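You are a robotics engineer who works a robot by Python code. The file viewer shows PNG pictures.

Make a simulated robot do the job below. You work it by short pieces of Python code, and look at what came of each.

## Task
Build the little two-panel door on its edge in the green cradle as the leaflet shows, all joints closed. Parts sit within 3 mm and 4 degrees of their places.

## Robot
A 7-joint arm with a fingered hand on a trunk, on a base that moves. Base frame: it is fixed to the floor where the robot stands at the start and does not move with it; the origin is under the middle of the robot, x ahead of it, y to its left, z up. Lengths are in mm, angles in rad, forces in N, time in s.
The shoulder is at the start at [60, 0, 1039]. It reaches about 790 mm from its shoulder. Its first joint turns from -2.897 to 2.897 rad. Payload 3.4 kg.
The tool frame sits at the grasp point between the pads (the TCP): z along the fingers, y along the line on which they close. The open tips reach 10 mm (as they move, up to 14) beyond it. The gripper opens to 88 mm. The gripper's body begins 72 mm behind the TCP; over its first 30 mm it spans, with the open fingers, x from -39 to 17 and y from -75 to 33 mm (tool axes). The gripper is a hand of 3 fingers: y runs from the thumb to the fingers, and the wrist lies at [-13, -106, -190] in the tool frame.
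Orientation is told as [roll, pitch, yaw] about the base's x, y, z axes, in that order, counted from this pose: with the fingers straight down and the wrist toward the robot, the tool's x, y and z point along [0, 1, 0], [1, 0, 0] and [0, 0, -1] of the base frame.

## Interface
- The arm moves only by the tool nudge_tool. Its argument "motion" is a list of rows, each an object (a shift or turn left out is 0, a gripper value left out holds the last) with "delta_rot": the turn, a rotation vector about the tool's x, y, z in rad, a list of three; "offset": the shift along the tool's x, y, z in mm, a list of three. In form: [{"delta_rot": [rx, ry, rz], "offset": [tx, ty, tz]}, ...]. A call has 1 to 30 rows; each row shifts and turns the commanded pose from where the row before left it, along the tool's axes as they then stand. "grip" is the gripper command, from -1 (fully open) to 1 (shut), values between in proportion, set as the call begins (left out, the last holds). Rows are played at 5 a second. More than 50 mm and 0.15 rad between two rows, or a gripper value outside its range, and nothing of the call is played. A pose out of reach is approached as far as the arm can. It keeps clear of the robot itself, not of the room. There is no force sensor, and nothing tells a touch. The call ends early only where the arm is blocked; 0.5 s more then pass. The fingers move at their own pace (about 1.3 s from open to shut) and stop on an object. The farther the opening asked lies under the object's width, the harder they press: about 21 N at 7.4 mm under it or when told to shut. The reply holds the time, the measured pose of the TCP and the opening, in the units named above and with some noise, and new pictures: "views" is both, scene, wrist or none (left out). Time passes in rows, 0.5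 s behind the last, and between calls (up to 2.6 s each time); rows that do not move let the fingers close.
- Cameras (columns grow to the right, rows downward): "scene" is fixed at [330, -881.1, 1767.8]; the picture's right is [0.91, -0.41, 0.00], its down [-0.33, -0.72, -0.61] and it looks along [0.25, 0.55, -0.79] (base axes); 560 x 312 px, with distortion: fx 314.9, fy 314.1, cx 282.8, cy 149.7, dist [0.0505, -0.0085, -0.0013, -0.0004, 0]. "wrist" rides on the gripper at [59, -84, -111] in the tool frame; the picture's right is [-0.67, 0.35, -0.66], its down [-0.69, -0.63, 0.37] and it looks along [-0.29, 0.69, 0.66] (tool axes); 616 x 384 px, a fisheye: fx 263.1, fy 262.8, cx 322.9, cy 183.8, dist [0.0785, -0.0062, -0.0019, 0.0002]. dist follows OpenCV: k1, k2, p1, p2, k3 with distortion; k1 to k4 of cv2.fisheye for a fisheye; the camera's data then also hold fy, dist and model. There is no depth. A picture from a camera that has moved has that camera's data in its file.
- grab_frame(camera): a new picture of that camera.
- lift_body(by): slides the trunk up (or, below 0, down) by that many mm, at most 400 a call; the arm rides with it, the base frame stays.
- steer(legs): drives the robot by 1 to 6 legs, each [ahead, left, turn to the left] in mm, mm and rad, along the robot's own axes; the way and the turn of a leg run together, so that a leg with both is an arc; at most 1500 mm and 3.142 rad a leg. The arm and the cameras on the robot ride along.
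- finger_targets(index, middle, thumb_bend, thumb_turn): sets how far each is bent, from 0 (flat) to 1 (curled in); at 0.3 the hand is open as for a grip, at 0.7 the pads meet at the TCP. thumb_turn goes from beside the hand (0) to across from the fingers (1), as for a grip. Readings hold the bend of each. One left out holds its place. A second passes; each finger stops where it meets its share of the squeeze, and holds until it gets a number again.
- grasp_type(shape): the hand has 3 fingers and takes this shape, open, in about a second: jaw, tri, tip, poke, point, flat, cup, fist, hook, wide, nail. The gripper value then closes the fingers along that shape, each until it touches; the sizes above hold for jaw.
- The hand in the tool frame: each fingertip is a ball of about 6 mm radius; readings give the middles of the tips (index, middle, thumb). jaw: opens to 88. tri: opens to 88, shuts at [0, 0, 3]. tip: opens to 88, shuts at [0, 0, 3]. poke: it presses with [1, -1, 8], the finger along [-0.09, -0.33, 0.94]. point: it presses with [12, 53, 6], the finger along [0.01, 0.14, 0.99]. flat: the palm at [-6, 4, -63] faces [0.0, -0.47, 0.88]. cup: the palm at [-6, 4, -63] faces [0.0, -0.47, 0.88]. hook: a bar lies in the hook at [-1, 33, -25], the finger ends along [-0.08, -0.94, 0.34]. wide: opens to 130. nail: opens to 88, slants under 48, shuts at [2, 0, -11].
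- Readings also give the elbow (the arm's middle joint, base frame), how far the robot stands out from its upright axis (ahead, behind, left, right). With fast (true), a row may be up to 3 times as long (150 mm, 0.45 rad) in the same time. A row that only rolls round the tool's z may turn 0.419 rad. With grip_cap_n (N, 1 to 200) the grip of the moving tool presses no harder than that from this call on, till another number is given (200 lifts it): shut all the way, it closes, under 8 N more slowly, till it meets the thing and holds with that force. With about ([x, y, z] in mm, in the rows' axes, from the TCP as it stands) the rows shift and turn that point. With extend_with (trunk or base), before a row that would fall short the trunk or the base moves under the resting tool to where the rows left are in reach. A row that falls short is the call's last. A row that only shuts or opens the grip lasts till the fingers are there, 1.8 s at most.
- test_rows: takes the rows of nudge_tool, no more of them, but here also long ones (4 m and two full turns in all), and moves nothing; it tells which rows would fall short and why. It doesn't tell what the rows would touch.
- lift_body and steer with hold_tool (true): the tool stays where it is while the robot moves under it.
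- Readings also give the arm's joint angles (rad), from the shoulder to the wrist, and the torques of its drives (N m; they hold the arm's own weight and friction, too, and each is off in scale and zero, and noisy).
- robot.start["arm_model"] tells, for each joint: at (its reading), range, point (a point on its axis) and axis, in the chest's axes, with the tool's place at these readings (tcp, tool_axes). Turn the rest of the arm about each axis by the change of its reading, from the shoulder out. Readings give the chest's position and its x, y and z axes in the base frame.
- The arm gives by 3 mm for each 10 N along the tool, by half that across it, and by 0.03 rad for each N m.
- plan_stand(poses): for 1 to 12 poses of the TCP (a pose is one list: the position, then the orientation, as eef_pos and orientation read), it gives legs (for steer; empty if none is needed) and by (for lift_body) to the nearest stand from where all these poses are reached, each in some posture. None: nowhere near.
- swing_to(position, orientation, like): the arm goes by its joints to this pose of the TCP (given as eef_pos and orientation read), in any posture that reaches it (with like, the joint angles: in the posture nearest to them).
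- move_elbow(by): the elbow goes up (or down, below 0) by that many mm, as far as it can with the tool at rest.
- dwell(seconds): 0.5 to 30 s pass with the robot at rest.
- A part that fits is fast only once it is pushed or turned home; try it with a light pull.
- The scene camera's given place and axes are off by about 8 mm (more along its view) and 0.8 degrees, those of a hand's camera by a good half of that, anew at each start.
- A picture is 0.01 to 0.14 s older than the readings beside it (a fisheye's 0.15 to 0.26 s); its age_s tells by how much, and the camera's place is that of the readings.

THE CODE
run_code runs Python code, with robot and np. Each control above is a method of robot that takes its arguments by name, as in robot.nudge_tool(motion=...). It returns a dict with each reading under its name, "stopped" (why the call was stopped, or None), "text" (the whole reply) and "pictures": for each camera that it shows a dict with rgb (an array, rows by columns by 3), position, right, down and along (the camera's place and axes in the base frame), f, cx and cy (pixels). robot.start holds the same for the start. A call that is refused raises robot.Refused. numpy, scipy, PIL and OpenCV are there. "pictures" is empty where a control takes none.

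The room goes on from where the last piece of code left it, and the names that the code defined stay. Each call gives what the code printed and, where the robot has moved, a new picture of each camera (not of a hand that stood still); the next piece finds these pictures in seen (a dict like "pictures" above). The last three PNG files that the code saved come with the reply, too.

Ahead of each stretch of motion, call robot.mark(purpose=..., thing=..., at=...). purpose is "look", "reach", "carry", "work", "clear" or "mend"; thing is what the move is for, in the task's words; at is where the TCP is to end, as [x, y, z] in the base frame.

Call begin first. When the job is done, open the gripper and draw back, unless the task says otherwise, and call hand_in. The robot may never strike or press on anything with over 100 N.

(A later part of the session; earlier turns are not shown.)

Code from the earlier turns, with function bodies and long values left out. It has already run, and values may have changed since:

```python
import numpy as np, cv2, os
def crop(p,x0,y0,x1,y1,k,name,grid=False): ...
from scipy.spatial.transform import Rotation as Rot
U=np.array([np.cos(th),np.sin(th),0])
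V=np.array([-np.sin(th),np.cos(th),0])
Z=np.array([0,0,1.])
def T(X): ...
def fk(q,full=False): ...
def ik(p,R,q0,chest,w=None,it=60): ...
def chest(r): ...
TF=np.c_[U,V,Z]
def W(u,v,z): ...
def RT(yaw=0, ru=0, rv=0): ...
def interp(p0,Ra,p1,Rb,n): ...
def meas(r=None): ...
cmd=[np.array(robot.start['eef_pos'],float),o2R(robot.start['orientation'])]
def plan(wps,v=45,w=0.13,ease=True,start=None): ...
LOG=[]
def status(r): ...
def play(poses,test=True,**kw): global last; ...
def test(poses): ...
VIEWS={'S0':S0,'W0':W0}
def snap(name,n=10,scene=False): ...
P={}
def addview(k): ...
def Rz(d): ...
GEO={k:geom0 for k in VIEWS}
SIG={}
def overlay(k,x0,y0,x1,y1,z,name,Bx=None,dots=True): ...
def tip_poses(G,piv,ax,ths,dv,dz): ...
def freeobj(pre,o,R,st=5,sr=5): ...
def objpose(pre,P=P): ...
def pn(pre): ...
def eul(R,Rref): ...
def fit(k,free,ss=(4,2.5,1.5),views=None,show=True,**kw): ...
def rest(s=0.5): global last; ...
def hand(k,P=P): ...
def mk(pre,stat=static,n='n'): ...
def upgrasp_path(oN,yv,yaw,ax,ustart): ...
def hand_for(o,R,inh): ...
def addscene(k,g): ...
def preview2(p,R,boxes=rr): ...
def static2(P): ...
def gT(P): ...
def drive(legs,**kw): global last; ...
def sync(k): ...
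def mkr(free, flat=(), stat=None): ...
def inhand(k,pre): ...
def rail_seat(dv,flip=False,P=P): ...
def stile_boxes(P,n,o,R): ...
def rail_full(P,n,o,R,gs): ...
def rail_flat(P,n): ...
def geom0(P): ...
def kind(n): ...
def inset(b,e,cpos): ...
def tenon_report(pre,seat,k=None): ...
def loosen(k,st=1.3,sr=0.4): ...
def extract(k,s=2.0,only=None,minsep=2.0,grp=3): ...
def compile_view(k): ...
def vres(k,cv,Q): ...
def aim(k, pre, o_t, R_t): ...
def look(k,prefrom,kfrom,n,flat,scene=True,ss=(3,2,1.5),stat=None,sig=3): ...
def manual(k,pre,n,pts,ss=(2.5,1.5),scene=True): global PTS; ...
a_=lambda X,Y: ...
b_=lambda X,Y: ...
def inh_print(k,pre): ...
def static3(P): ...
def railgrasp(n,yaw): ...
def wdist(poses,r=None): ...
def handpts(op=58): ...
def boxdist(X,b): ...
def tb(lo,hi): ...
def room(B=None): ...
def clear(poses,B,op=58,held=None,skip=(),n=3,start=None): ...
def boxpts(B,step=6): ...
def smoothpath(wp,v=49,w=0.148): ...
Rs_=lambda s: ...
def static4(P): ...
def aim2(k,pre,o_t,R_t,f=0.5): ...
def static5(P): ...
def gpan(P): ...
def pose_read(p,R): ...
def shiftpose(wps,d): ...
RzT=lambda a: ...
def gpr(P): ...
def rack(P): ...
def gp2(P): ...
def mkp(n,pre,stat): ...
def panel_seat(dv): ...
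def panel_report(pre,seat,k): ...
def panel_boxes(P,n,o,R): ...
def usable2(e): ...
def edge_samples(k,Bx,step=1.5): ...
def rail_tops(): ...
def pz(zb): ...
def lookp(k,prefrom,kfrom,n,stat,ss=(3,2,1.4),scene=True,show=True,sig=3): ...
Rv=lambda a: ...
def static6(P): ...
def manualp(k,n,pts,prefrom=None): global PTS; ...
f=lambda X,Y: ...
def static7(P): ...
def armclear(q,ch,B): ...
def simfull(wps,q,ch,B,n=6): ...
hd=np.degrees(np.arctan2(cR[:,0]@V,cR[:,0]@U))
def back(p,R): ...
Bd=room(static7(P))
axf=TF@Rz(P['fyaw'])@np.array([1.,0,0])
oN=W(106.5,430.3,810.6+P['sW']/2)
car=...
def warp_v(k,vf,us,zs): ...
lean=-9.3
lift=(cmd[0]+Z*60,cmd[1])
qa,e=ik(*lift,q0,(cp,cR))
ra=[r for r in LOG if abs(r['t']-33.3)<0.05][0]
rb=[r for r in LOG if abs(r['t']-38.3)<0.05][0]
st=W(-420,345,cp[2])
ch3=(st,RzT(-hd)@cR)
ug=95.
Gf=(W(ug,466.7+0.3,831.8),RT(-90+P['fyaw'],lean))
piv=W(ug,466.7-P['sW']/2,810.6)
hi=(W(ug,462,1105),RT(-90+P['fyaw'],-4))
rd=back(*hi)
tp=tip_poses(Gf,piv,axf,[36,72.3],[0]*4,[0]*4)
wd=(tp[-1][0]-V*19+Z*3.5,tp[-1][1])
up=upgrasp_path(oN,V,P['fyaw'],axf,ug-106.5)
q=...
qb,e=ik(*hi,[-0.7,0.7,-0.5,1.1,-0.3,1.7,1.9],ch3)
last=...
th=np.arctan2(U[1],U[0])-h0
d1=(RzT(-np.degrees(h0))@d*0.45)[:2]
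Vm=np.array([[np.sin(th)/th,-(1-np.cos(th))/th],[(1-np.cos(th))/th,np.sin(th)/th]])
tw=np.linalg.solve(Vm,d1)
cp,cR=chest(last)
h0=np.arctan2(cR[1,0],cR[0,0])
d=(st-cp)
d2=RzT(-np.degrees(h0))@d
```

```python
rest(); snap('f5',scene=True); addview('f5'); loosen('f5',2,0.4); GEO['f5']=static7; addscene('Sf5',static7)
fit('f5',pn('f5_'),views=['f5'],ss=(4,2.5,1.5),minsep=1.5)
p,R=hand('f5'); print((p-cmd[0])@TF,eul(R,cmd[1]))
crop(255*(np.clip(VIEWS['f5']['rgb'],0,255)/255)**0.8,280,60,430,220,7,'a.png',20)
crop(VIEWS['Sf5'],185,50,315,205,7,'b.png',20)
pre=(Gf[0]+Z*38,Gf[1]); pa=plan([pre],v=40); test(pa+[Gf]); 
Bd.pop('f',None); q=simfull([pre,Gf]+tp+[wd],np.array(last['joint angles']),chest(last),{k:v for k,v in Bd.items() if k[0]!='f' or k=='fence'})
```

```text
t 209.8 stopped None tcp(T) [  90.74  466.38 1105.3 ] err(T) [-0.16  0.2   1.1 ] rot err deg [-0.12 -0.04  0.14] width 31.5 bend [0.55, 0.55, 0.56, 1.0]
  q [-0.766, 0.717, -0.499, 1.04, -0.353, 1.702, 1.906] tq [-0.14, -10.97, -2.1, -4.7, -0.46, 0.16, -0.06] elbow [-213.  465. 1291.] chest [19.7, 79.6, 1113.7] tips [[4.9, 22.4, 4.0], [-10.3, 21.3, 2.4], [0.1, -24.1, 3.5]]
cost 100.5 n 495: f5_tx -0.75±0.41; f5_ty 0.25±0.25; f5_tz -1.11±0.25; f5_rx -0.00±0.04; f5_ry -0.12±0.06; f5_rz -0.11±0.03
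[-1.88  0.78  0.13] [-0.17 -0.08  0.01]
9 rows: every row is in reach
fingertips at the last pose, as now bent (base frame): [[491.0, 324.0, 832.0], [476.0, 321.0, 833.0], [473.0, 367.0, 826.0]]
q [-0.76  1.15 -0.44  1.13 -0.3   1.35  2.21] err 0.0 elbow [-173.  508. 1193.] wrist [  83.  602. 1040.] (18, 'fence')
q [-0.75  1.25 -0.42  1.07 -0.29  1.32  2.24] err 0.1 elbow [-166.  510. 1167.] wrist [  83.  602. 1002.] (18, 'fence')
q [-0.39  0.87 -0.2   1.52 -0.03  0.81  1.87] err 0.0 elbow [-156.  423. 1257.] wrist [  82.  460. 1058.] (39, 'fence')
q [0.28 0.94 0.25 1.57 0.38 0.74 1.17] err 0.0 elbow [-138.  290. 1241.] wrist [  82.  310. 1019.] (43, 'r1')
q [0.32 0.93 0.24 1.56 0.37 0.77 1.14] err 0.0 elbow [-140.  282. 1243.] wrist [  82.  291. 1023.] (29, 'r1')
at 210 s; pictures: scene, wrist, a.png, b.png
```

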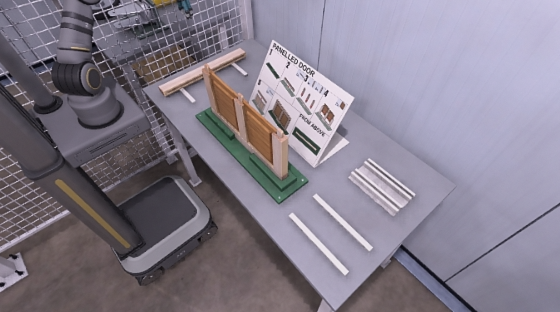

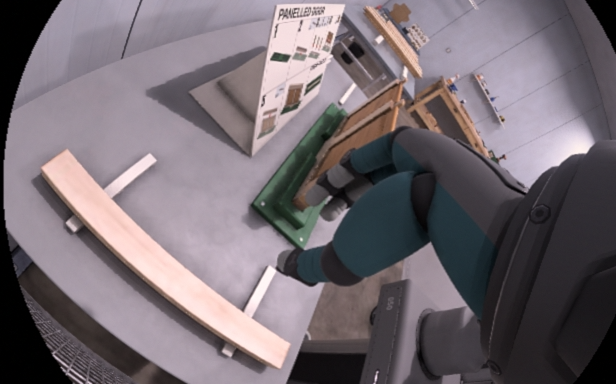

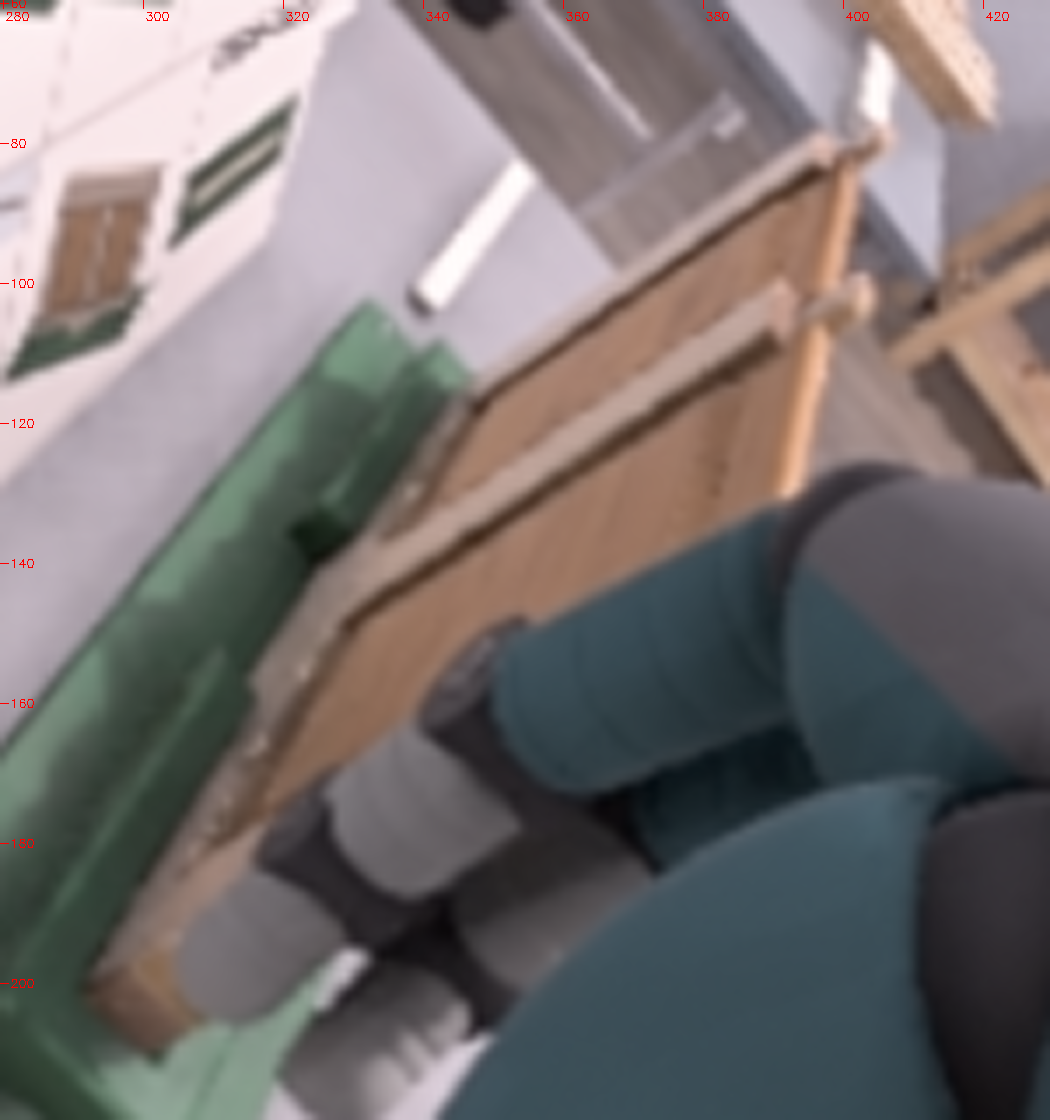

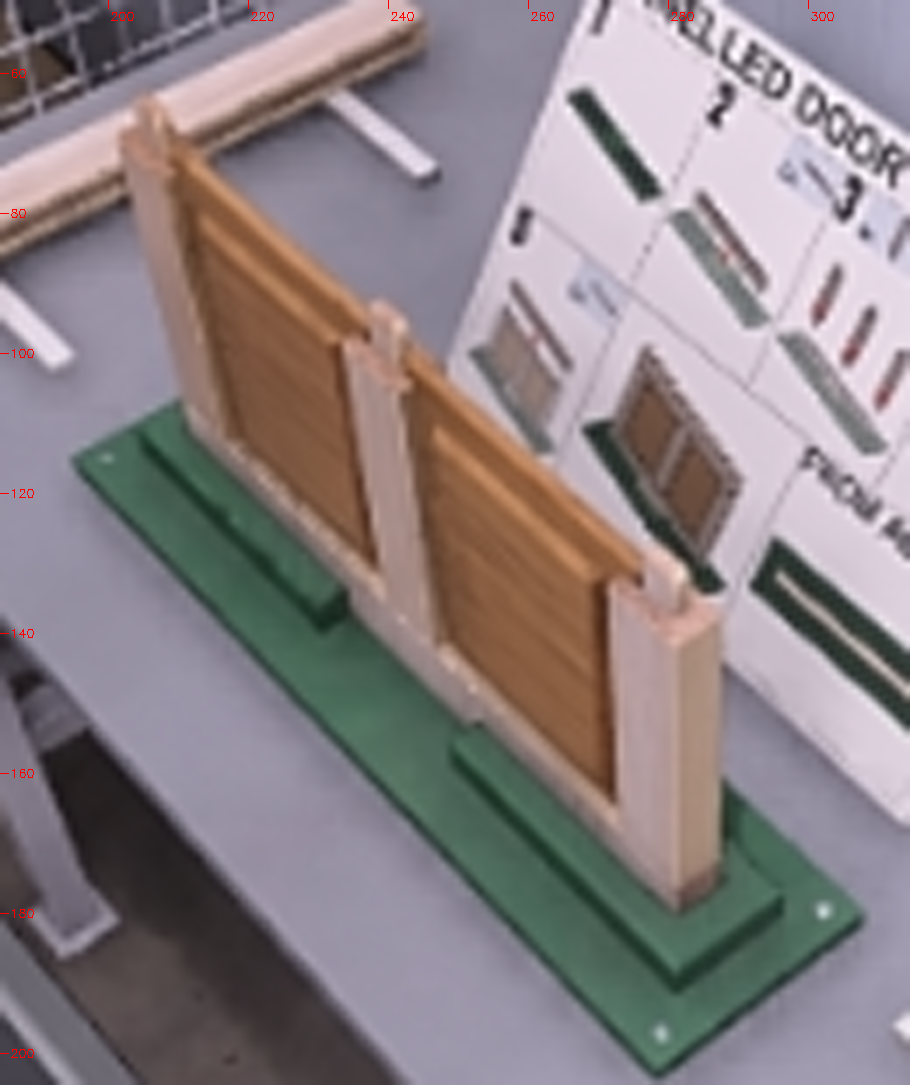

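```python
p,R=hand('f5'); cmd[0]=cmd[0]+0.6*(p-cmd[0]); cmd[1]=R.copy()
robot.mark(purpose='reach',thing='top stile',at=[float(x) for x in Gf[0]])
play(plan([pre],v=40),grip=-0.34); rest()
snap('f6',scene=True); addview('f6'); loosen('f6',2,0.4); GEO['f6']=static7; addscene('Sf6',static7)
fit('f6',pn('f6_'),views=['f6'],ss=(4,2.5,1.5),minsep=1.5)
p,R=hand('f6'); print((p-cmd[0])@TF,eul(R,cmd[1]))
overlay('f6',0,0,616,384,2,'o.png')
```

```text
t 212.4 stopped None tcp(T) [ 93.58 469.3  871.5 ] err(T) [-1.42  2.3   1.7 ] rot err deg [-0.15  0.15  0.  ] width 61.4 bend [0.43, 0.43, 0.42, 1.0]
  q [-0.768, 1.145, -0.44, 1.127, -0.293, 1.353, 2.201] tq [-0.53, -12.52, -2.69, -3.63, -0.43, 0.23, -0.02] elbow [-174.  509. 1195.] chest [19.8, 79.7, 1113.7] tips [[6.0, 34.5, 3.7], [-8.1, 36.0, 2.0], [-0.6, -37.0, 2.9]]
t 212.9 stopped None tcp(T) [ 93.48 469.33 871.6 ] err(T) [-1.52  2.33  1.8 ] rot err deg [-0.04  0.21  0.11] width 61.4 bend [0.43, 0.43, 0.42, 1.0]
  q [-0.77, 1.145, -0.44, 1.127, -0.293, 1.353, 2.201] tq [-0.07, -12.13, -2.59, -3.89, -0.43, 0.3, -0.06] elbow [-174.  509. 1195.] chest [19.8, 79.7, 1113.7] tips [[6.0, 34.5, 3.7], [-8.1, 36.0, 2.0], [-0.6, -37.0, 2.9]]
cost 85.5 n 646: f6_tx -0.62±0.11; f6_ty 0.84±0.08; f6_tz -0.27±0.09; f6_rx 0.02±0.02; f6_ry -0.18±0.03; f6_rz -0.02±0.02
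[-2.48  2.79  0.82] [-0.09 -0.03  0.09]
at 213 s; pictures: scene, wrist, o.png
```

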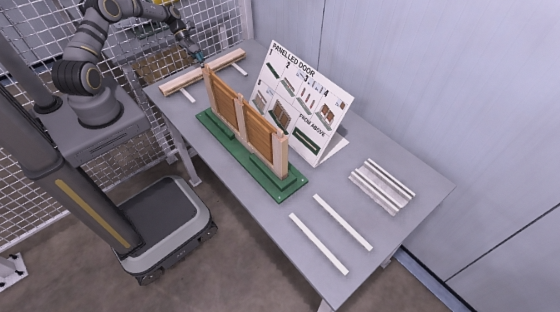

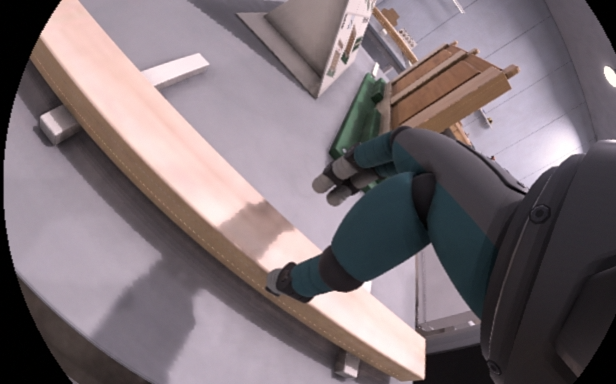

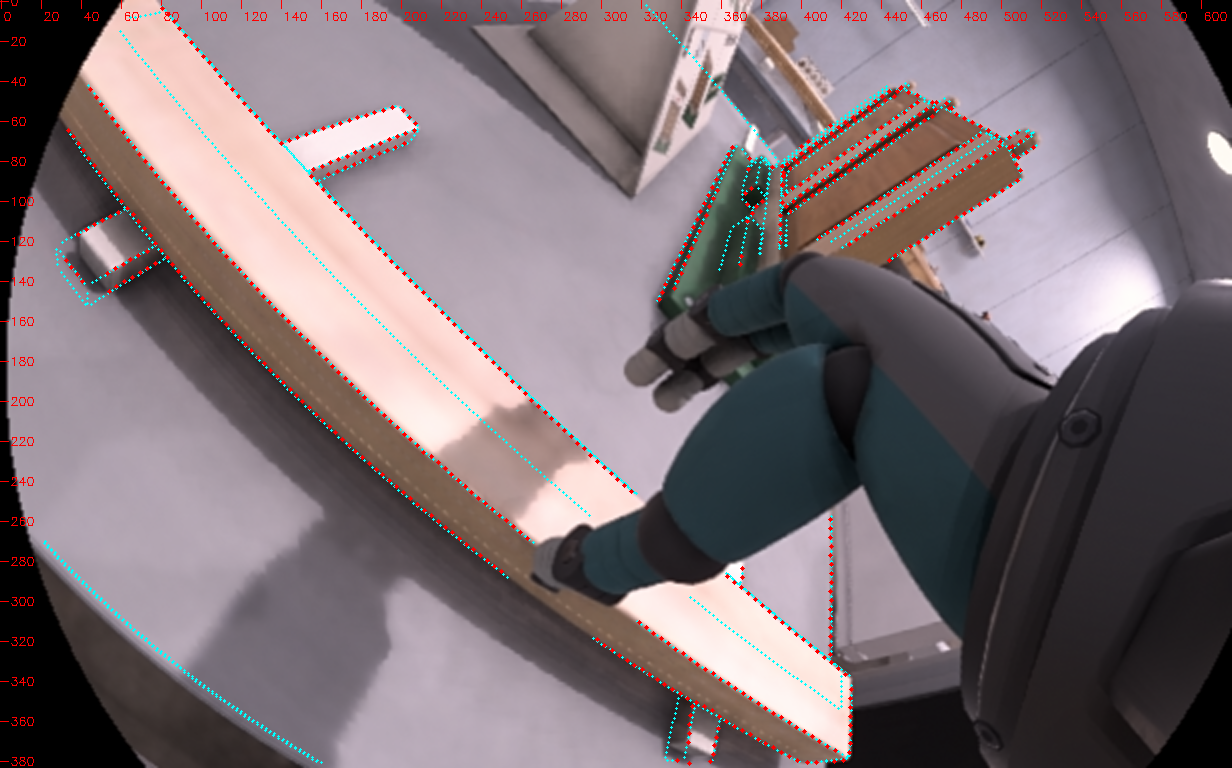

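```python
p,R=hand('f6'); cmd[0]=cmd[0]+0.7*(p-cmd[0]); cmd[1]=R.copy()
robot.mark(purpose='reach',thing='top stile',at=[float(x) for x in Gf[0]])
play(plan([Gf],v=14)); rest()
snap('f7',scene=True); addview('f7'); loosen('f7',2,0.4); GEO['f7']=static7; addscene('Sf7',static7)
for a in 'xyz':
    for b in 'tr': P['f7_'+b+a]=P['f6_'+b+a]
fit('f7',pn('f7_'),views=['f7'],ss=(3,2,1.5),minsep=1.5)
p,R=hand('f7'); print((p-cmd[0])@TF,eul(R,cmd[1])); print('tips',T(p+np.array(last['fingertips'])@R.T).round(1))
print('closed tips z',T(p+np.array([[5,26,3],[-9,26,3],[0,-26,2.]])@R.T).round(1))
```

```text
t 214.3 stopped None tcp(T) [ 95.83 467.39 830.4 ] err(T) [ 0.83  0.39 -1.4 ] rot err deg [-0.04  0.15 -0.06] width 61.4 bend [0.43, 0.43, 0.42, 1.0]
  q [-0.745, 1.257, -0.426, 1.056, -0.278, 1.321, 2.231] tq [-0.03, -12.15, -2.48, -3.93, -0.39, 0.24, -0.04] elbow [-164.  508. 1164.] chest [19.9, 79.8, 1113.7] tips [[6.0, 34.5, 3.7], [-8.1, 36.0, 2.0], [-0.6, -37.0, 2.9]]
t 214.8 stopped None tcp(T) [ 95.86 467.49 830.6 ] err(T) [ 0.86  0.49 -1.2 ] rot err deg [-0.04  0.15 -0.06] width 61.4 bend [0.43, 0.43, 0.42, 1.0]
  q [-0.745, 1.257, -0.426, 1.058, -0.279, 1.319, 2.231] tq [-0.23, -12.77, -2.62, -3.62, -0.4, 0.32, -0.07] elbow [-164.  508. 1164.] chest [19.8, 79.7, 1113.7] tips [[6.0, 34.5, 3.7], [-8.1, 36.0, 2.0], [-0.6, -37.0, 2.9]]
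cost 107.3 n 637: f7_tx -1.03±0.11; f7_ty 0.17±0.09; f7_tz -0.71±0.07; f7_rx -0.01±0.02; f7_ry -0.17±0.03; f7_rz 0.07±0.02
[ 0.02  1.26 -2.  ] [-0.09 -0.03  0.09]
tips [[100.9 433.6 831.8]
 [ 86.8 432.4 833.7]
 [ 94.5 504.3 820.9]]
closed tips z [[ 99.9 442.1 831.1]
 [ 85.9 442.1 831.1]
 [ 95.1 493.6 823.6]]
at 215 s; pictures: scene, wrist
```

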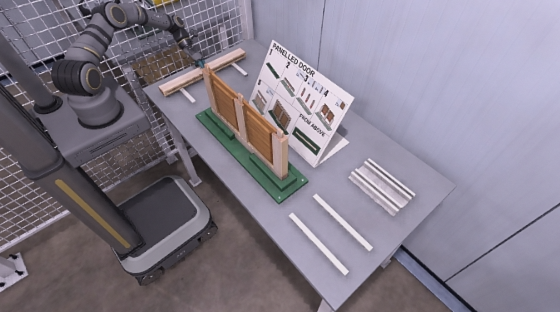

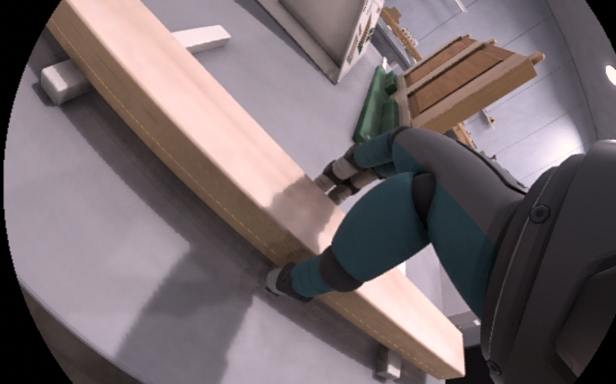

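```python
c=cmd[0]+Z*2.0-V*0.7
robot.mark(purpose='reach',thing='top stile',at=[float(x) for x in c])
play([(c,cmd[1])])
play([(cmd[0].copy(),cmd[1].copy())],grip=1); rest()
def static8(P):
    B=static7(P)
    return {k:v for k,v in B.items() if k not in('f','fG','fLa','fLb')}
print([k for k in static7(P) if k[0]=='f'])
of,Rf=static7(P)['f'][:2]; print(T(of),(TF.T@Rf).round(2))
def looks(k,o,R,kfrom,sig=3,ss=(3,2,1.5),inh=None,scene=True):
    snap(k,scene=scene); addview(k); loosen(k,1.5,0.4)
    for a in 'xyz':
        for b in 'tr': P[k+'_'+b+a]=P[kfrom+'_'+b+a]
    if inh is not None: p,Rh=hand(k); o,R=p+Rh@inh[0],Rh@inh[1]
    pre=k+'s_'; freeobj(pre,o,R,sig,sig); GEO[k]=mk(pre,static8,'f')
    if scene: addscene('S'+k,GEO[k])
    return fit(k,pn(k+'_')+pn(pre),views=[k,'S'+k] if scene else [k],ss=ss,minsep=1.5,show=False)
looks('f8',of,Rf,'f7',sig=1.5)
p,R=hand('f8'); o,Rs=objpose('f8s_'); print(T(p),T(o),eul(Rs,Rf),'tips in stile',((p+np.array(last['fingertips'])@R.T-o)@Rs).round(1).tolist())
overlay('f8',0,0,616,384,2,'o.png')
```

```text
t 215.3 stopped None tcp(T) [ 96.26 466.01 835.  ] err(T) [ 1.26 -0.29  1.2 ] rot err deg [0.02 0.15 0.12] width 61.4 bend [0.43, 0.43, 0.42, 1.0]
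  q [-0.747, 1.244, -0.428, 1.072, -0.279, 1.316, 2.229] tq [-0.45, -12.75, -2.72, -3.45, -0.42, 0.24, -0.07] elbow [-168.  507. 1172.] chest [19.7, 79.7, 1113.7] tips [[6.0, 34.5, 3.7], [-8.1, 36.0, 2.0], [-0.6, -37.0, 2.9]]
t 217.1 stopped None tcp(T) [ 96.18 465.73 834.9 ] err(T) [ 1.18 -0.57  1.1 ] rot err deg [ 0.13  0.21 -0.06] width 36.3 bend [0.54, 0.54, 0.55, 1.0]
  q [-0.747, 1.244, -0.428, 1.072, -0.279, 1.316, 2.227] tq [-0.24, -12.59, -2.38, -3.54, -0.33, 0.3, -0.09] elbow [-168.  507. 1172.] chest [19.8, 79.7, 1113.7] tips [[5.2, 22.3, 3.1], [-10.7, 24.1, 3.4], [0.2, -28.9, 3.0]]
t 217.6 stopped None tcp(T) [ 96.18 465.73 835.  ] err(T) [ 1.18 -0.57  1.2 ] rot err deg [0.13 0.21 0.05] width 35.6 bend [0.54, 0.54, 0.55, 1.0]
  q [-0.747, 1.244, -0.428, 1.072, -0.279, 1.314, 2.227] tq [-0.41, -12.16, -2.3, -3.56, -0.23, 0.36, -0.06] elbow [-168.  507. 1172.] chest [19.8, 79.7, 1113.7] tips [[5.2, 22.3, 3.1], [-10.7, 24.1, 3.4], [0.2, -28.9, 3.0]]
['f', 'fG', 'fLa', 'fLb']
[[106.46 466.68 824.32]] [[ 1. -0.  0.]
 [-0. -1.  0.]
 [ 0.  0. -1.]]
[[ 94.59 466.06 833.05]] [[106.11 467.32 825.43]] [-0.31 -0.   -0.31] tips in stile [[-6.1, 23.9, -8.0], [-22.0, 25.8, -8.0], [-11.5, -26.7, -0.2]]
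at 218 s; pictures: scene, wrist, o.png
```

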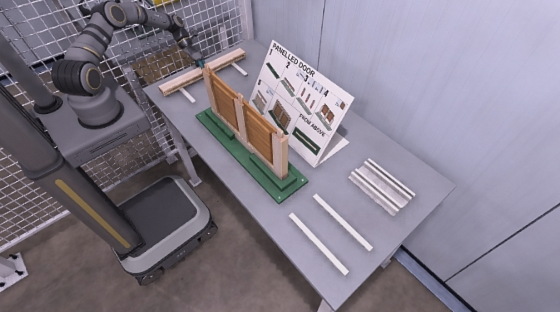

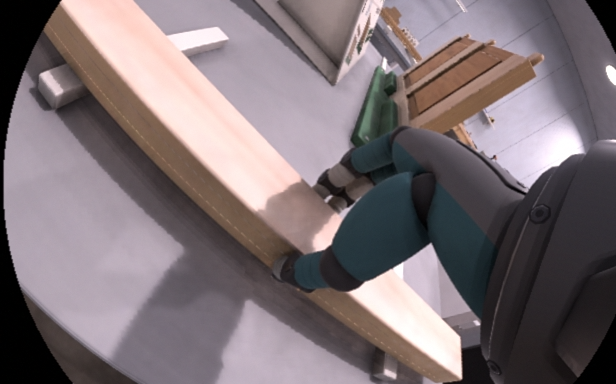

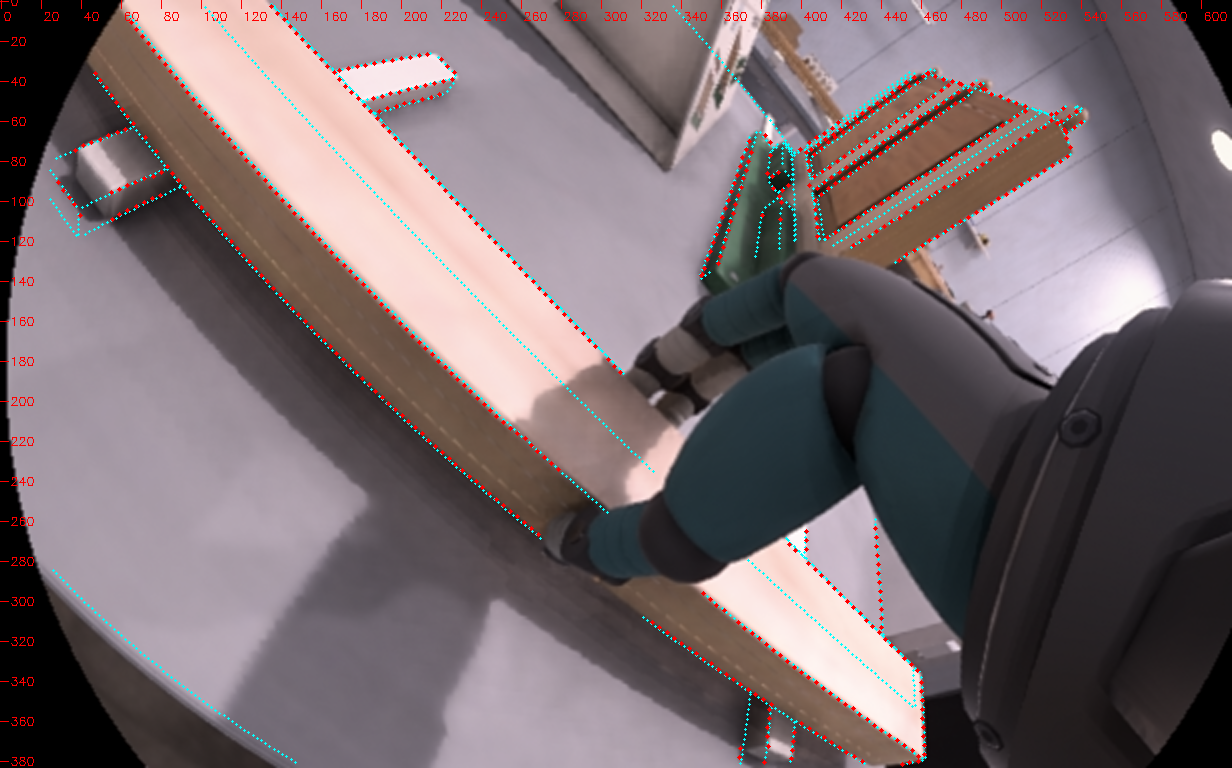

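```python
p,R=hand('f8'); cmd[0]=cmd[0]+1.0*(p-cmd[0]); cmd[1]=R.copy()
axf=Rs[:,0].copy(); axf[2]=0; axf/=np.linalg.norm(axf)
piv=o+Rs[:,1]*(P['sW']/2-0.4)+axf*((p-o)@axf); piv[2]=810.9
tp=tip_poses((cmd[0].copy(),cmd[1].copy()),piv,axf,[15,30,45,60,72.3],[0]*5,[0.3,0.3,0.3,0,-0.5]); print(T(piv),T(tp[-1][0]),eul(tp[-1][1],RT(-90)))
pa=plan(tp,w=0.11); test(pa)
robot.mark(purpose='work',thing='top stile',at=[float(x) for x in tp[-1][0]])
play(pa); rest()
looks('f9',None,None,'f8',inh=inhand('f8','f8s_'))
p,R=hand('f9'); o,Rs=objpose('f9s_'); print(T(p),(p-cmd[0])@TF,T(o),eul(Rs,Rf),'tips in stile',((p+np.array(last['fingertips'])@R.T-o)@Rs).round(1).tolist())
print('pivot edge at battens',T(np.array([o+Rs@[x,P['sW']/2,P['sT']/2] for x in (-138,142)])).round(1),'tips',T(p+np.array(last['fingertips'])@R.T).round(1))
overlay('f9',0,0,616,384,2,'o.png')
```

```text
[[ 94.39 445.21 810.9 ]] [[ 94.25 430.45 836.99]] [63.07 -0.61 -0.21]
14 rows: every row is in reach
fingertips at the last pose, as now bent (base frame): [[499.0, 303.0, 816.0], [485.0, 299.0, 815.0], [488.0, 325.0, 862.0]]
t 221.3 stopped None tcp(T) [ 96.63 429.86 838.5 ] err(T) [ 2.38 -0.59  1.51] rot err deg [ 0.24  0.   -0.05] width 35.1 bend [0.54, 0.54, 0.55, 1.0]
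  q [0.271, 0.937, 0.232, 1.569, 0.412, 0.735, 1.145] tq [0.34, -11.46, 1.33, -3.69, 0.45, 0.14, -0.16] elbow [-135.  290. 1242.] chest [19.1, 80.7, 1114.4] tips [[5.2, 22.3, 3.1], [-10.7, 24.1, 3.4], [-0.3, -27.5, 3.8]]
t 221.8 stopped None tcp(T) [ 96.26 429.65 838.3 ] err(T) [ 2.01 -0.8   1.31] rot err deg [ 0.3  -0.07 -0.15] width 35.1 bend [0.54, 0.54, 0.55, 1.0]
  q [0.272, 0.939, 0.232, 1.569, 0.412, 0.735, 1.143] tq [-0.01, -10.76, 0.74, -3.12, 0.08, 0.22, -0.15] elbow [-137.  291. 1240.] chest [19.0, 80.7, 1114.4] tips [[5.2, 22.3, 3.1], [-10.7, 24.1, 3.4], [-0.1, -28.4, 3.2]]
[[ 95.12 430.04 837.42]] [ 0.87 -0.41  0.43] [[106.73 438.51 835.33]] [68.76 -0.57 -1.  ] tips in stile [[-5.9, 23.7, -7.9], [-21.8, 25.7, -7.9], [-12.0, -26.7, -2.9]]
pivot edge at battens [[-31.3 445.9 810. ]
 [248.6 440.3 808.5]] tips [[100.4 422.7 816.2]
 [ 84.5 422.3 814.3]
 [ 95.  445.7 861.3]]
at 222 s; pictures: scene, wrist, o.png
```

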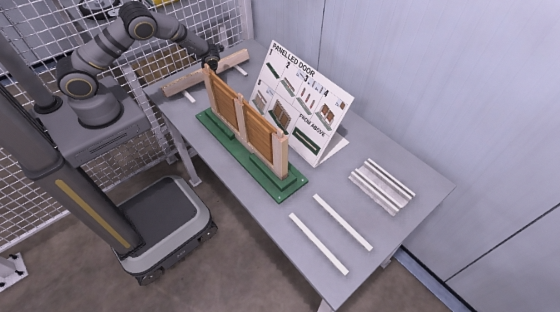

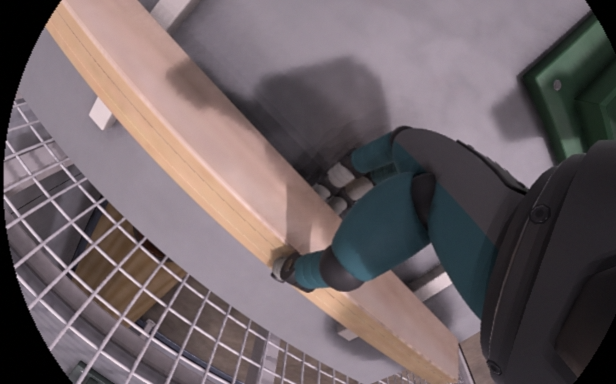

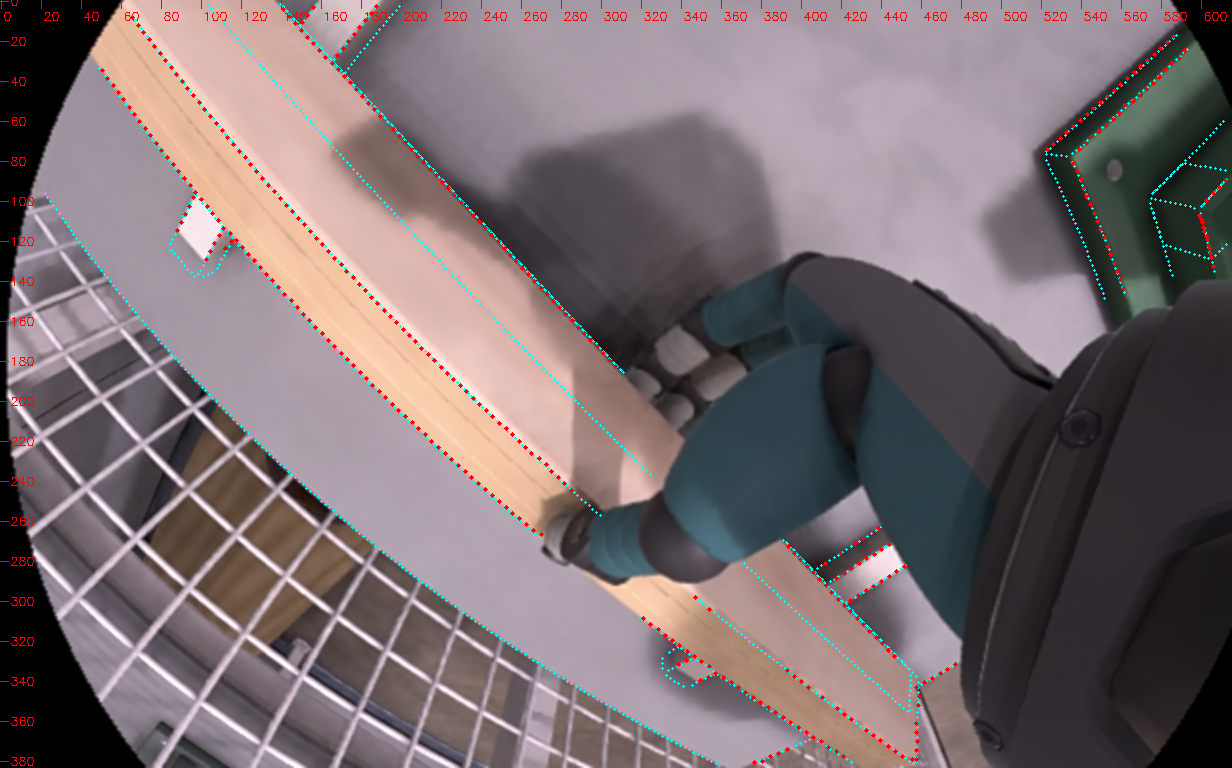

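```python
wd=(cmd[0]-V*19+Z*3.5,cmd[1].copy())
robot.mark(purpose='work',thing='top stile',at=[float(x) for x in wd[0]])
c0=cmd[0].copy()
ps=[(c0,cmd[1])]*3+[(c0-V*a+Z*b,cmd[1]) for a,b in ((1.5,0),(5,0.2),(10,1),(15,2.3),(19,3.5))]
play(ps,grip=-0.11); rest()
oN=W(106.7,429.5,810.6+P['sW']/2); RN=TF@Rz(-1.0)@Rot.from_euler('x',90,degrees=True).as_matrix()@np.diag([1,-1,-1.])
looks('g1',oN,RN,'f9',sig=3,ss=(6,4,2.5,1.5))
p,R=hand('g1'); o,Rs=objpose('g1s_'); print(T(p),(p-cmd[0])@TF,T(o),eul(Rs,Rf),eul(Rs,RN),'tips',T(p+np.array(last['fingertips'])@R.T).round(1))
overlay('g1',0,0,616,384,2,'o.png')
```

```text
t 224.6 stopped None tcp(T) [ 95.57 410.89 842.3 ] err(T) [ 1.31 -0.56  1.81] rot err deg [ 0.24 -0.07 -0.09] width 51.5 bend [0.47, 0.45, 0.47, 0.99]
  q [0.307, 0.93, 0.223, 1.566, 0.407, 0.763, 1.115] tq [-0.1, -10.76, 0.86, -3.25, 0.2, 0.06, -0.14] elbow [-142.  282. 1243.] chest [19.0, 80.5, 1114.4] tips [[5.1, 31.1, 4.2], [-10.3, 32.5, 3.2], [-0.3, -32.0, 3.1]]
t 225.1 stopped None tcp(T) [ 95.43 411.14 842.1 ] err(T) [ 1.18 -0.31  1.61] rot err deg [ 0.24 -0.02  0.01] width 50.2 bend [0.47, 0.47, 0.47, 0.99]
  q [0.307, 0.93, 0.223, 1.566, 0.407, 0.763, 1.115] tq [-0.13, -11.05, 0.86, -3.74, 0.23, 0.11, -0.11] elbow [-142.  282. 1243.] chest [19.0, 80.6, 1114.4] tips [[5.1, 31.1, 4.2], [-8.4, 30.4, 2.8], [-0.3, -32.0, 3.1]]
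[[ 94.55 410.86 841.18]] [ 0.3  -0.59  0.68] [[109.05 430.41 833.47]] [90.54 -1.22 -1.15] [ 0.55  0.19 -0.51] tips [[ 99.7 400.5 811.6]
 [ 86.2 399.7 812.7]
 [ 94.2 428.1 868.3]]
at 225 s; pictures: scene, wrist, o.png
```

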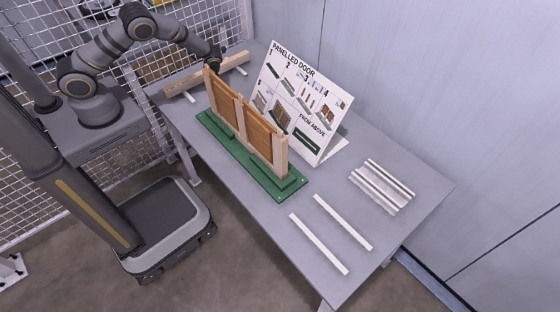

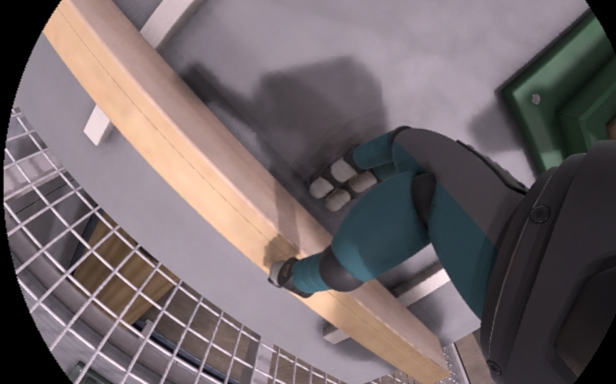

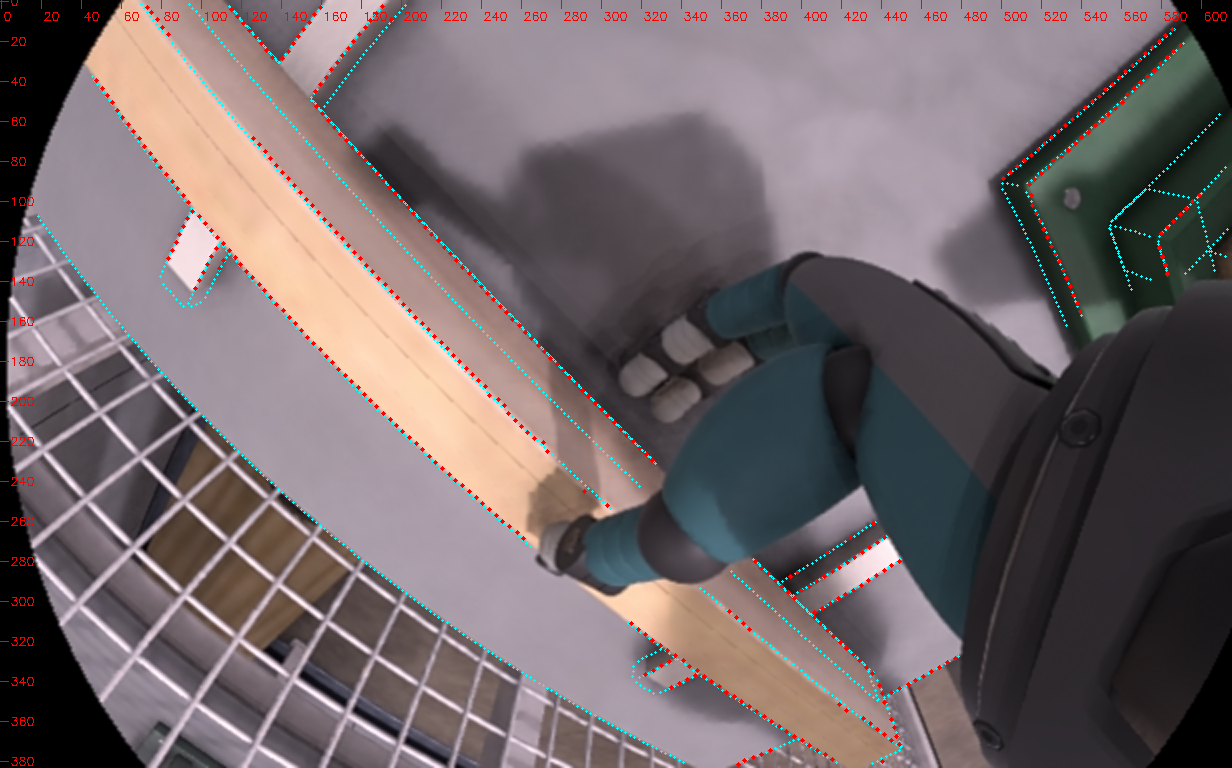

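```python
yaw=-1.45; ax=TF@Rz(yaw)@np.array([1.,0,0]); yv=np.cross(Z,ax)
oN=W(106.8,430.45,810.6+P['sW']/2)
p,R=hand('g1'); cmd[0]=cmd[0]+0.7*(p-cmd[0]); cmd[1]=R.copy()
up=upgrasp_path(oN,yv,yaw,ax,(p-oN)@ax); print([T(a)[0].round(1).tolist() for a,b in up])
pa=plan(up,w=0.125); 
Bs={'f':(oN,np.c_[ax,yv,Z],np.array([220,13.75,22.6]))}
Ht=np.array([[5,31,3,6],[-9,31,3,6],[0,-32,3,6],[8,43,-22,7],[0,-40,-25,7.]])
print([round(float((boxdist(a+Ht[:,:3]@b.T,Bs['f'])-Ht[:,3]).min()),1) for a,b in pa]); test(pa)
robot.mark(purpose='reach',thing='top stile',at=[float(x) for x in up[-1][0]])
play(pa); rest()
looks('g2',oN,TF@Rz(yaw)@Rot.from_euler('x',90,degrees=True).as_matrix()@np.diag([1,-1,-1.]),'f7',sig=(3),ss=(4,2.5,1.5))
p,R=hand('g2'); o,Rs=objpose('g2s_'); print(T(p),(p-cmd[0])@TF,T(o),eul(Rs,RN),[round(float(SIG[n]),2) for n in pn('g2s_')],'tips in stile',((p+np.array(last['fingertips'])@R.T-o)@Rs).round(1).tolist(),'tcp in stile',(p-o)@Rs)
overlay('g2',0,0,616,384,2,'o.png')
```

```text
[[99.5, 421.9, 850.8], [103.8, 427.9, 856.3], [107.3, 430.4, 845.8]]
[7.3, 8.8, 8.8, 8.8, 9.1, 9.5, 10.2, 10.7, 11.0, 11.1, 11.2]
11 rows: every row is in reach
fingertips at the last pose, as now bent (base frame): [[517.0, 285.0, 842.0], [504.0, 282.0, 843.0], [496.0, 345.0, 843.0]]
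t 227.8 stopped None tcp(T) [108.06 431.52 845.7 ] err(T) [ 0.76  1.08 -0.14] rot err deg [-0.    0.   -0.31] width 50.2 bend [0.47, 0.47, 0.47, 0.99]
  q [-0.627, 1.089, -0.382, 1.237, -0.264, 1.154, 2.15] tq [-0.51, -11.71, -2.63, -4.15, -0.42, 0.28, -0.03] elbow [-156.  477. 1206.] chest [20.3, 81.3, 1112.9] tips [[5.1, 31.1, 4.2], [-8.4, 30.4, 2.8], [-0.3, -32.0, 3.1]]
t 228.3 stopped None tcp(T) [107.9  431.35 845.6 ] err(T) [ 0.6   0.92 -0.24] rot err deg [-0.    0.   -0.31] width 50.2 bend [0.47, 0.47, 0.47, 0.99]
  q [-0.627, 1.089, -0.382, 1.239, -0.264, 1.152, 2.15] tq [-0.11, -12.34, -2.41, -3.75, -0.32, 0.19, -0.07] elbow [-156.  477. 1206.] chest [20.4, 81.2, 1112.9] tips [[5.1, 31.1, 4.2], [-8.4, 30.4, 2.8], [-0.3, -32.0, 3.1]]
[[106.51 431.9  845.08]] [-0.79  1.47 -0.77] [[104.61 430.29 833.11]] [ 0.34 -0.01 -0.75] [1.05, 0.25, 0.23, 0.28, 0.07, 0.09] tips in stile [[7.0, -8.0, -29.4], [-6.5, -9.4, -28.7], [1.5, -8.6, 33.7]] tcp in stile [  1.85 -11.96   1.74]
at 228 s; pictures: scene, wrist, o.png
```

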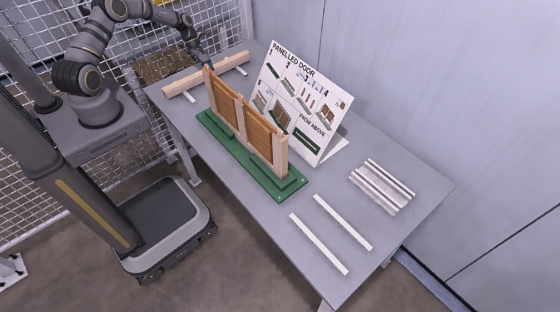

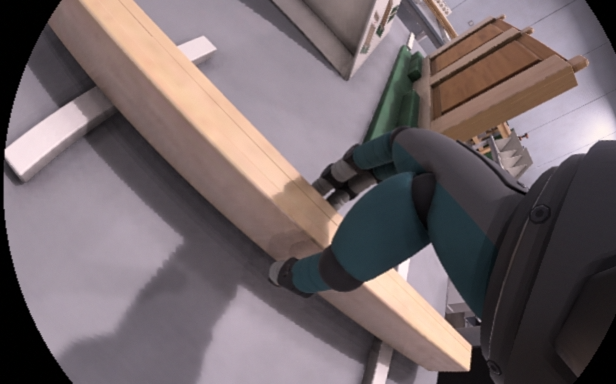

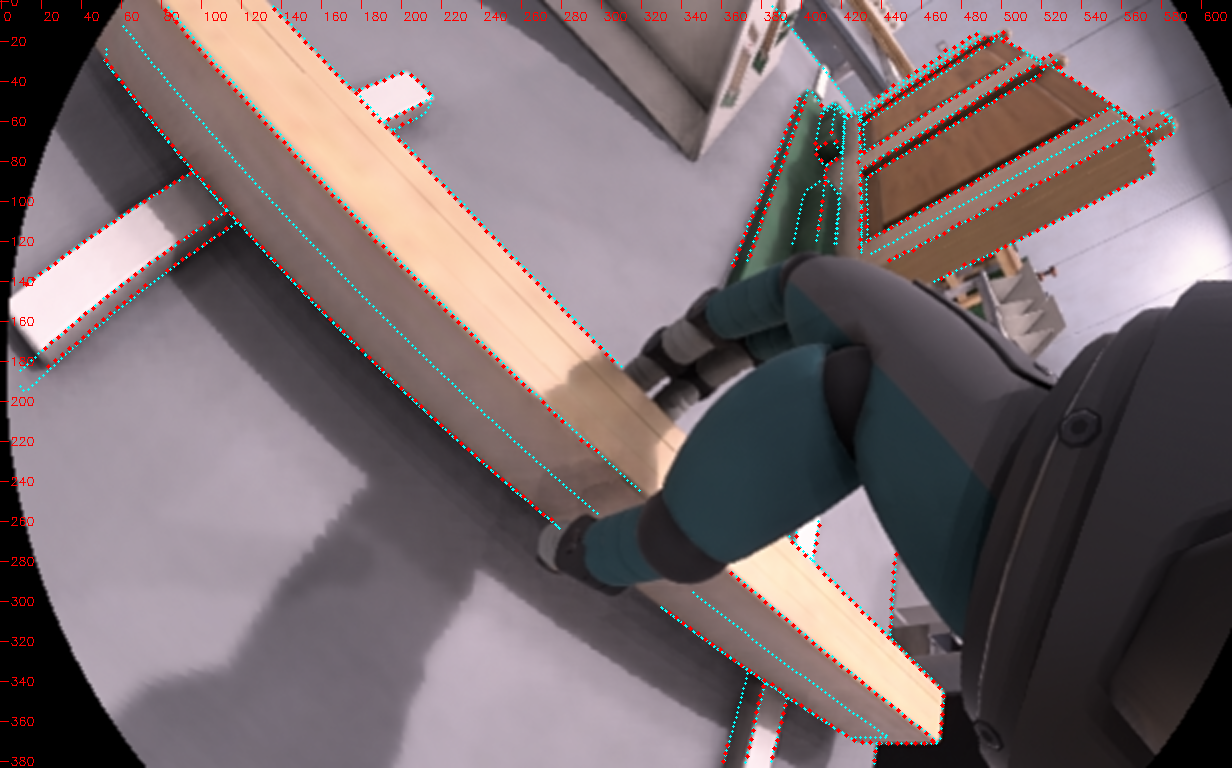

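```python
c=cmd[0]-V*2.4-U*0.6+Z*1.0
robot.mark(purpose='reach',thing='top stile',at=[float(x) for x in c])
play([(c,cmd[1])])
play([(cmd[0].copy(),cmd[1].copy())],grip=1); rest()
looks('g3',o,Rs,'g2',sig=2,ss=(3,2.5,1.5))
p,R=hand('g3'); o,Rs=objpose('g3s_'); print(T(p),(p-cmd[0])@TF,T(o),eul(Rs,RN),[round(float(SIG[n]),2) for n in pn('g3s_')],'tips in stile',((p+np.array(last['fingertips'])@R.T-o)@Rs).round(1).tolist(),'tcp in stile',(p-o)@Rs)
IS=inhand('g3','g3s_'); print(IS)
ob,Rb=objpose('Bs_'); sso=ob+Rb[:,1]*(P['sW']+P['rL'])+Rb[:,0]*0.4; ssR=Rb@np.diag([1,-1,-1.]); print(T(sso))
def sz(zb): return sso+Z*(zb+P['sW']/2-sso[2])
hov=hand_for(sz(1075.3+22),ssR,IS); print(T(hov[0]),eul(hov[1],RT(0)))
heldS=boxpts({'a':(IS[0],IS[1],np.array([220,22.6,13.75]))},10)
Bd=room(static8(P)); Bd['fence']=tb((-1000,675,0),(400,700,2000))
Ra=cmd[1]; d=Rot.from_matrix(Ra.T@hov[1]).as_rotvec(); Rs_=lambda s:Ra@Rot.from_rotvec(d*s).as_matrix()
wpS=[(cmd[0]+Z*60,Ra),(W(104,420,1040),Rs_(0.03)),(W(85,350,1165),Rs_(0.2)),(W(40,170,1180),Rs_(0.62)),(W(5,30,1158),Rs_(0.95)),hov]
pathS=smoothpath(wpS,v=36,w=0.12); print(wdist(pathS)); clear(pathS,Bd,op=22,held=heldS); test(pathS)
q=simfull(pathS[3::4]+[pathS[-1],(hov[0]-Z*50,hov[1])],np.array(last['joint angles']),chest(last),Bd)
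```

```text
t 228.8 stopped None tcp(T) [107.68 428.81 846.7 ] err(T) [ 0.98  0.78 -0.14] rot err deg [-0.    0.   -0.31] width 50.2 bend [0.47, 0.47, 0.47, 0.99]
  q [-0.625, 1.082, -0.384, 1.25, -0.265, 1.145, 2.147] tq [-0.26, -12.46, -2.58, -3.65, -0.35, 0.16, -0.08] elbow [-155.  479. 1205.] chest [20.4, 81.1, 1112.9] tips [[5.1, 31.1, 4.2], [-8.4, 30.4, 2.8], [-0.3, -32.0, 3.1]]
t 231.3 stopped None tcp(T) [107.68 428.09 846.5 ] err(T) [ 0.98  0.05 -0.34] rot err deg [ 0.    0.11 -0.31] width 18.4 bend [0.61, 0.61, 0.58, 1.0]
  q [-0.621, 1.084, -0.386, 1.248, -0.265, 1.145, 2.145] tq [0.27, -12.35, -2.77, -4.31, -0.5, 0.19, -0.1] elbow [-155.  479. 1205.] chest [20.5, 81.2, 1112.8] tips [[4.6, 14.6, 3.9], [-8.3, 16.3, 2.7], [-0.9, -19.6, 3.3]]
t 231.8 stopped None tcp(T) [107.75 427.96 846.6 ] err(T) [ 1.05 -0.08 -0.24] rot err deg [-0.    0.   -0.31] width 18.4 bend [0.61, 0.61, 0.58, 1.0]
  q [-0.621, 1.084, -0.386, 1.248, -0.265, 1.145, 2.145] tq [-0.08, -12.7, -2.71, -4.14, -0.49, 0.24, -0.05] elbow [-155.  479. 1205.] chest [20.4, 81.2, 1112.8] tips [[4.6, 14.6, 3.9], [-8.3, 16.3, 2.7], [-0.9, -19.6, 3.3]]
[[106.78 427.94 845.62]] [ 0.08 -0.1  -1.22] [[104.97 429.23 833.07]] [ 0.65 -0.05 -0.33] [0.95, 0.25, 0.22, 0.28, 0.07, 0.09] tips in stile [[6.4, -8.9, -15.8], [-6.6, -10.1, -17.4], [1.1, -9.0, 18.5]] tcp in stile [  1.85 -12.56  -1.11]
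(array([-1.88, -1.26, 12.54]), array([[ 1.  , -0.  , -0.01],
       [-0.01, -0.01, -1.  ],
       [ 0.  ,  1.  , -0.01]]))
[[  -3.24   -7.81 1072.09]]
[[  -2.13   -5.97 1132.48]] [ 0.11 -0.76 -0.48]
23 max step 35.2 0.117
[499. 496. 495. 495. 496. 498. 499. 498. 495. 489. 472. 453. 437. 425. 418. 416. 419. 426. 437. 453. 472. 482. 487.]
5 o:b2 | 24 o:b2 | 55 o:b2 | 90 o:b2 | 98 h:fence | 101 h:fence | 105 h:fence | 114 h:fence | 128 h:fence | 134 o:r1 | 105 o:r1tB | 79 o:r1eB | 66 o:r1eB | 66 o:r1eB | 68 o:r1eB | 70 o:r1eB | 74 o:r1eB | 67 o:r3eA | 63 o:r3eA | 56 o:r3eA | 47 o:r2eA | 31 o:r2eA | 22 o:r2eA
23 rows: every row is in reach
fingertips at the last pose, as now bent (base frame): [[535.0, -127.0, 1129.0], [540.0, -140.0, 1130.0], [504.0, -141.0, 1129.0]]
q [-0.66  0.82 -0.43  1.31 -0.3   1.31  2.04] err 0.0 elbow [-185.  464. 1268.] wrist [  96.  533. 1149.] (86, 'fence')
q [-0.67  0.54 -0.47  1.29 -0.4   1.47  1.8 ] err 0.0 elbow [-225.  433. 1320.] wrist [  77.  508. 1287.] (91, 'fence')
q [-0.6   0.14 -0.52  1.57 -0.56  1.24  1.34] err 0.0 elbow [-296.  368. 1367.] wrist [  15.  396. 1362.] (130, 'fence')
q [-0.43 -0.1  -0.75  1.77 -0.35  0.84  0.48] err 0.1 elbow [-351.  323. 1375.] wrist [ -52.  231. 1369.] (191, 'r1eB')
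q [-0.09  0.26 -1.08  1.58  0.77  1.03 -1.  ] err 0.1 elbow [-275.  323. 1361.] wrist [ -97.   67. 1355.] (188, 'r1eB')
q [ 0.33  0.53 -0.93  1.37  1.07  1.26 -1.37] err 0.0 elbow [-228.  272. 1328.] wrist [-111.  -18. 1321.] (153, 'r3eA')
q [ 0.33  0.56 -0.89  1.49  1.13  1.16 -1.48] err 0.0 elbow [-220.  270. 1323.] wrist [-111.  -18. 1271.] (106, 'r3eA')
at 232 s; pictures: scene, wrist
```

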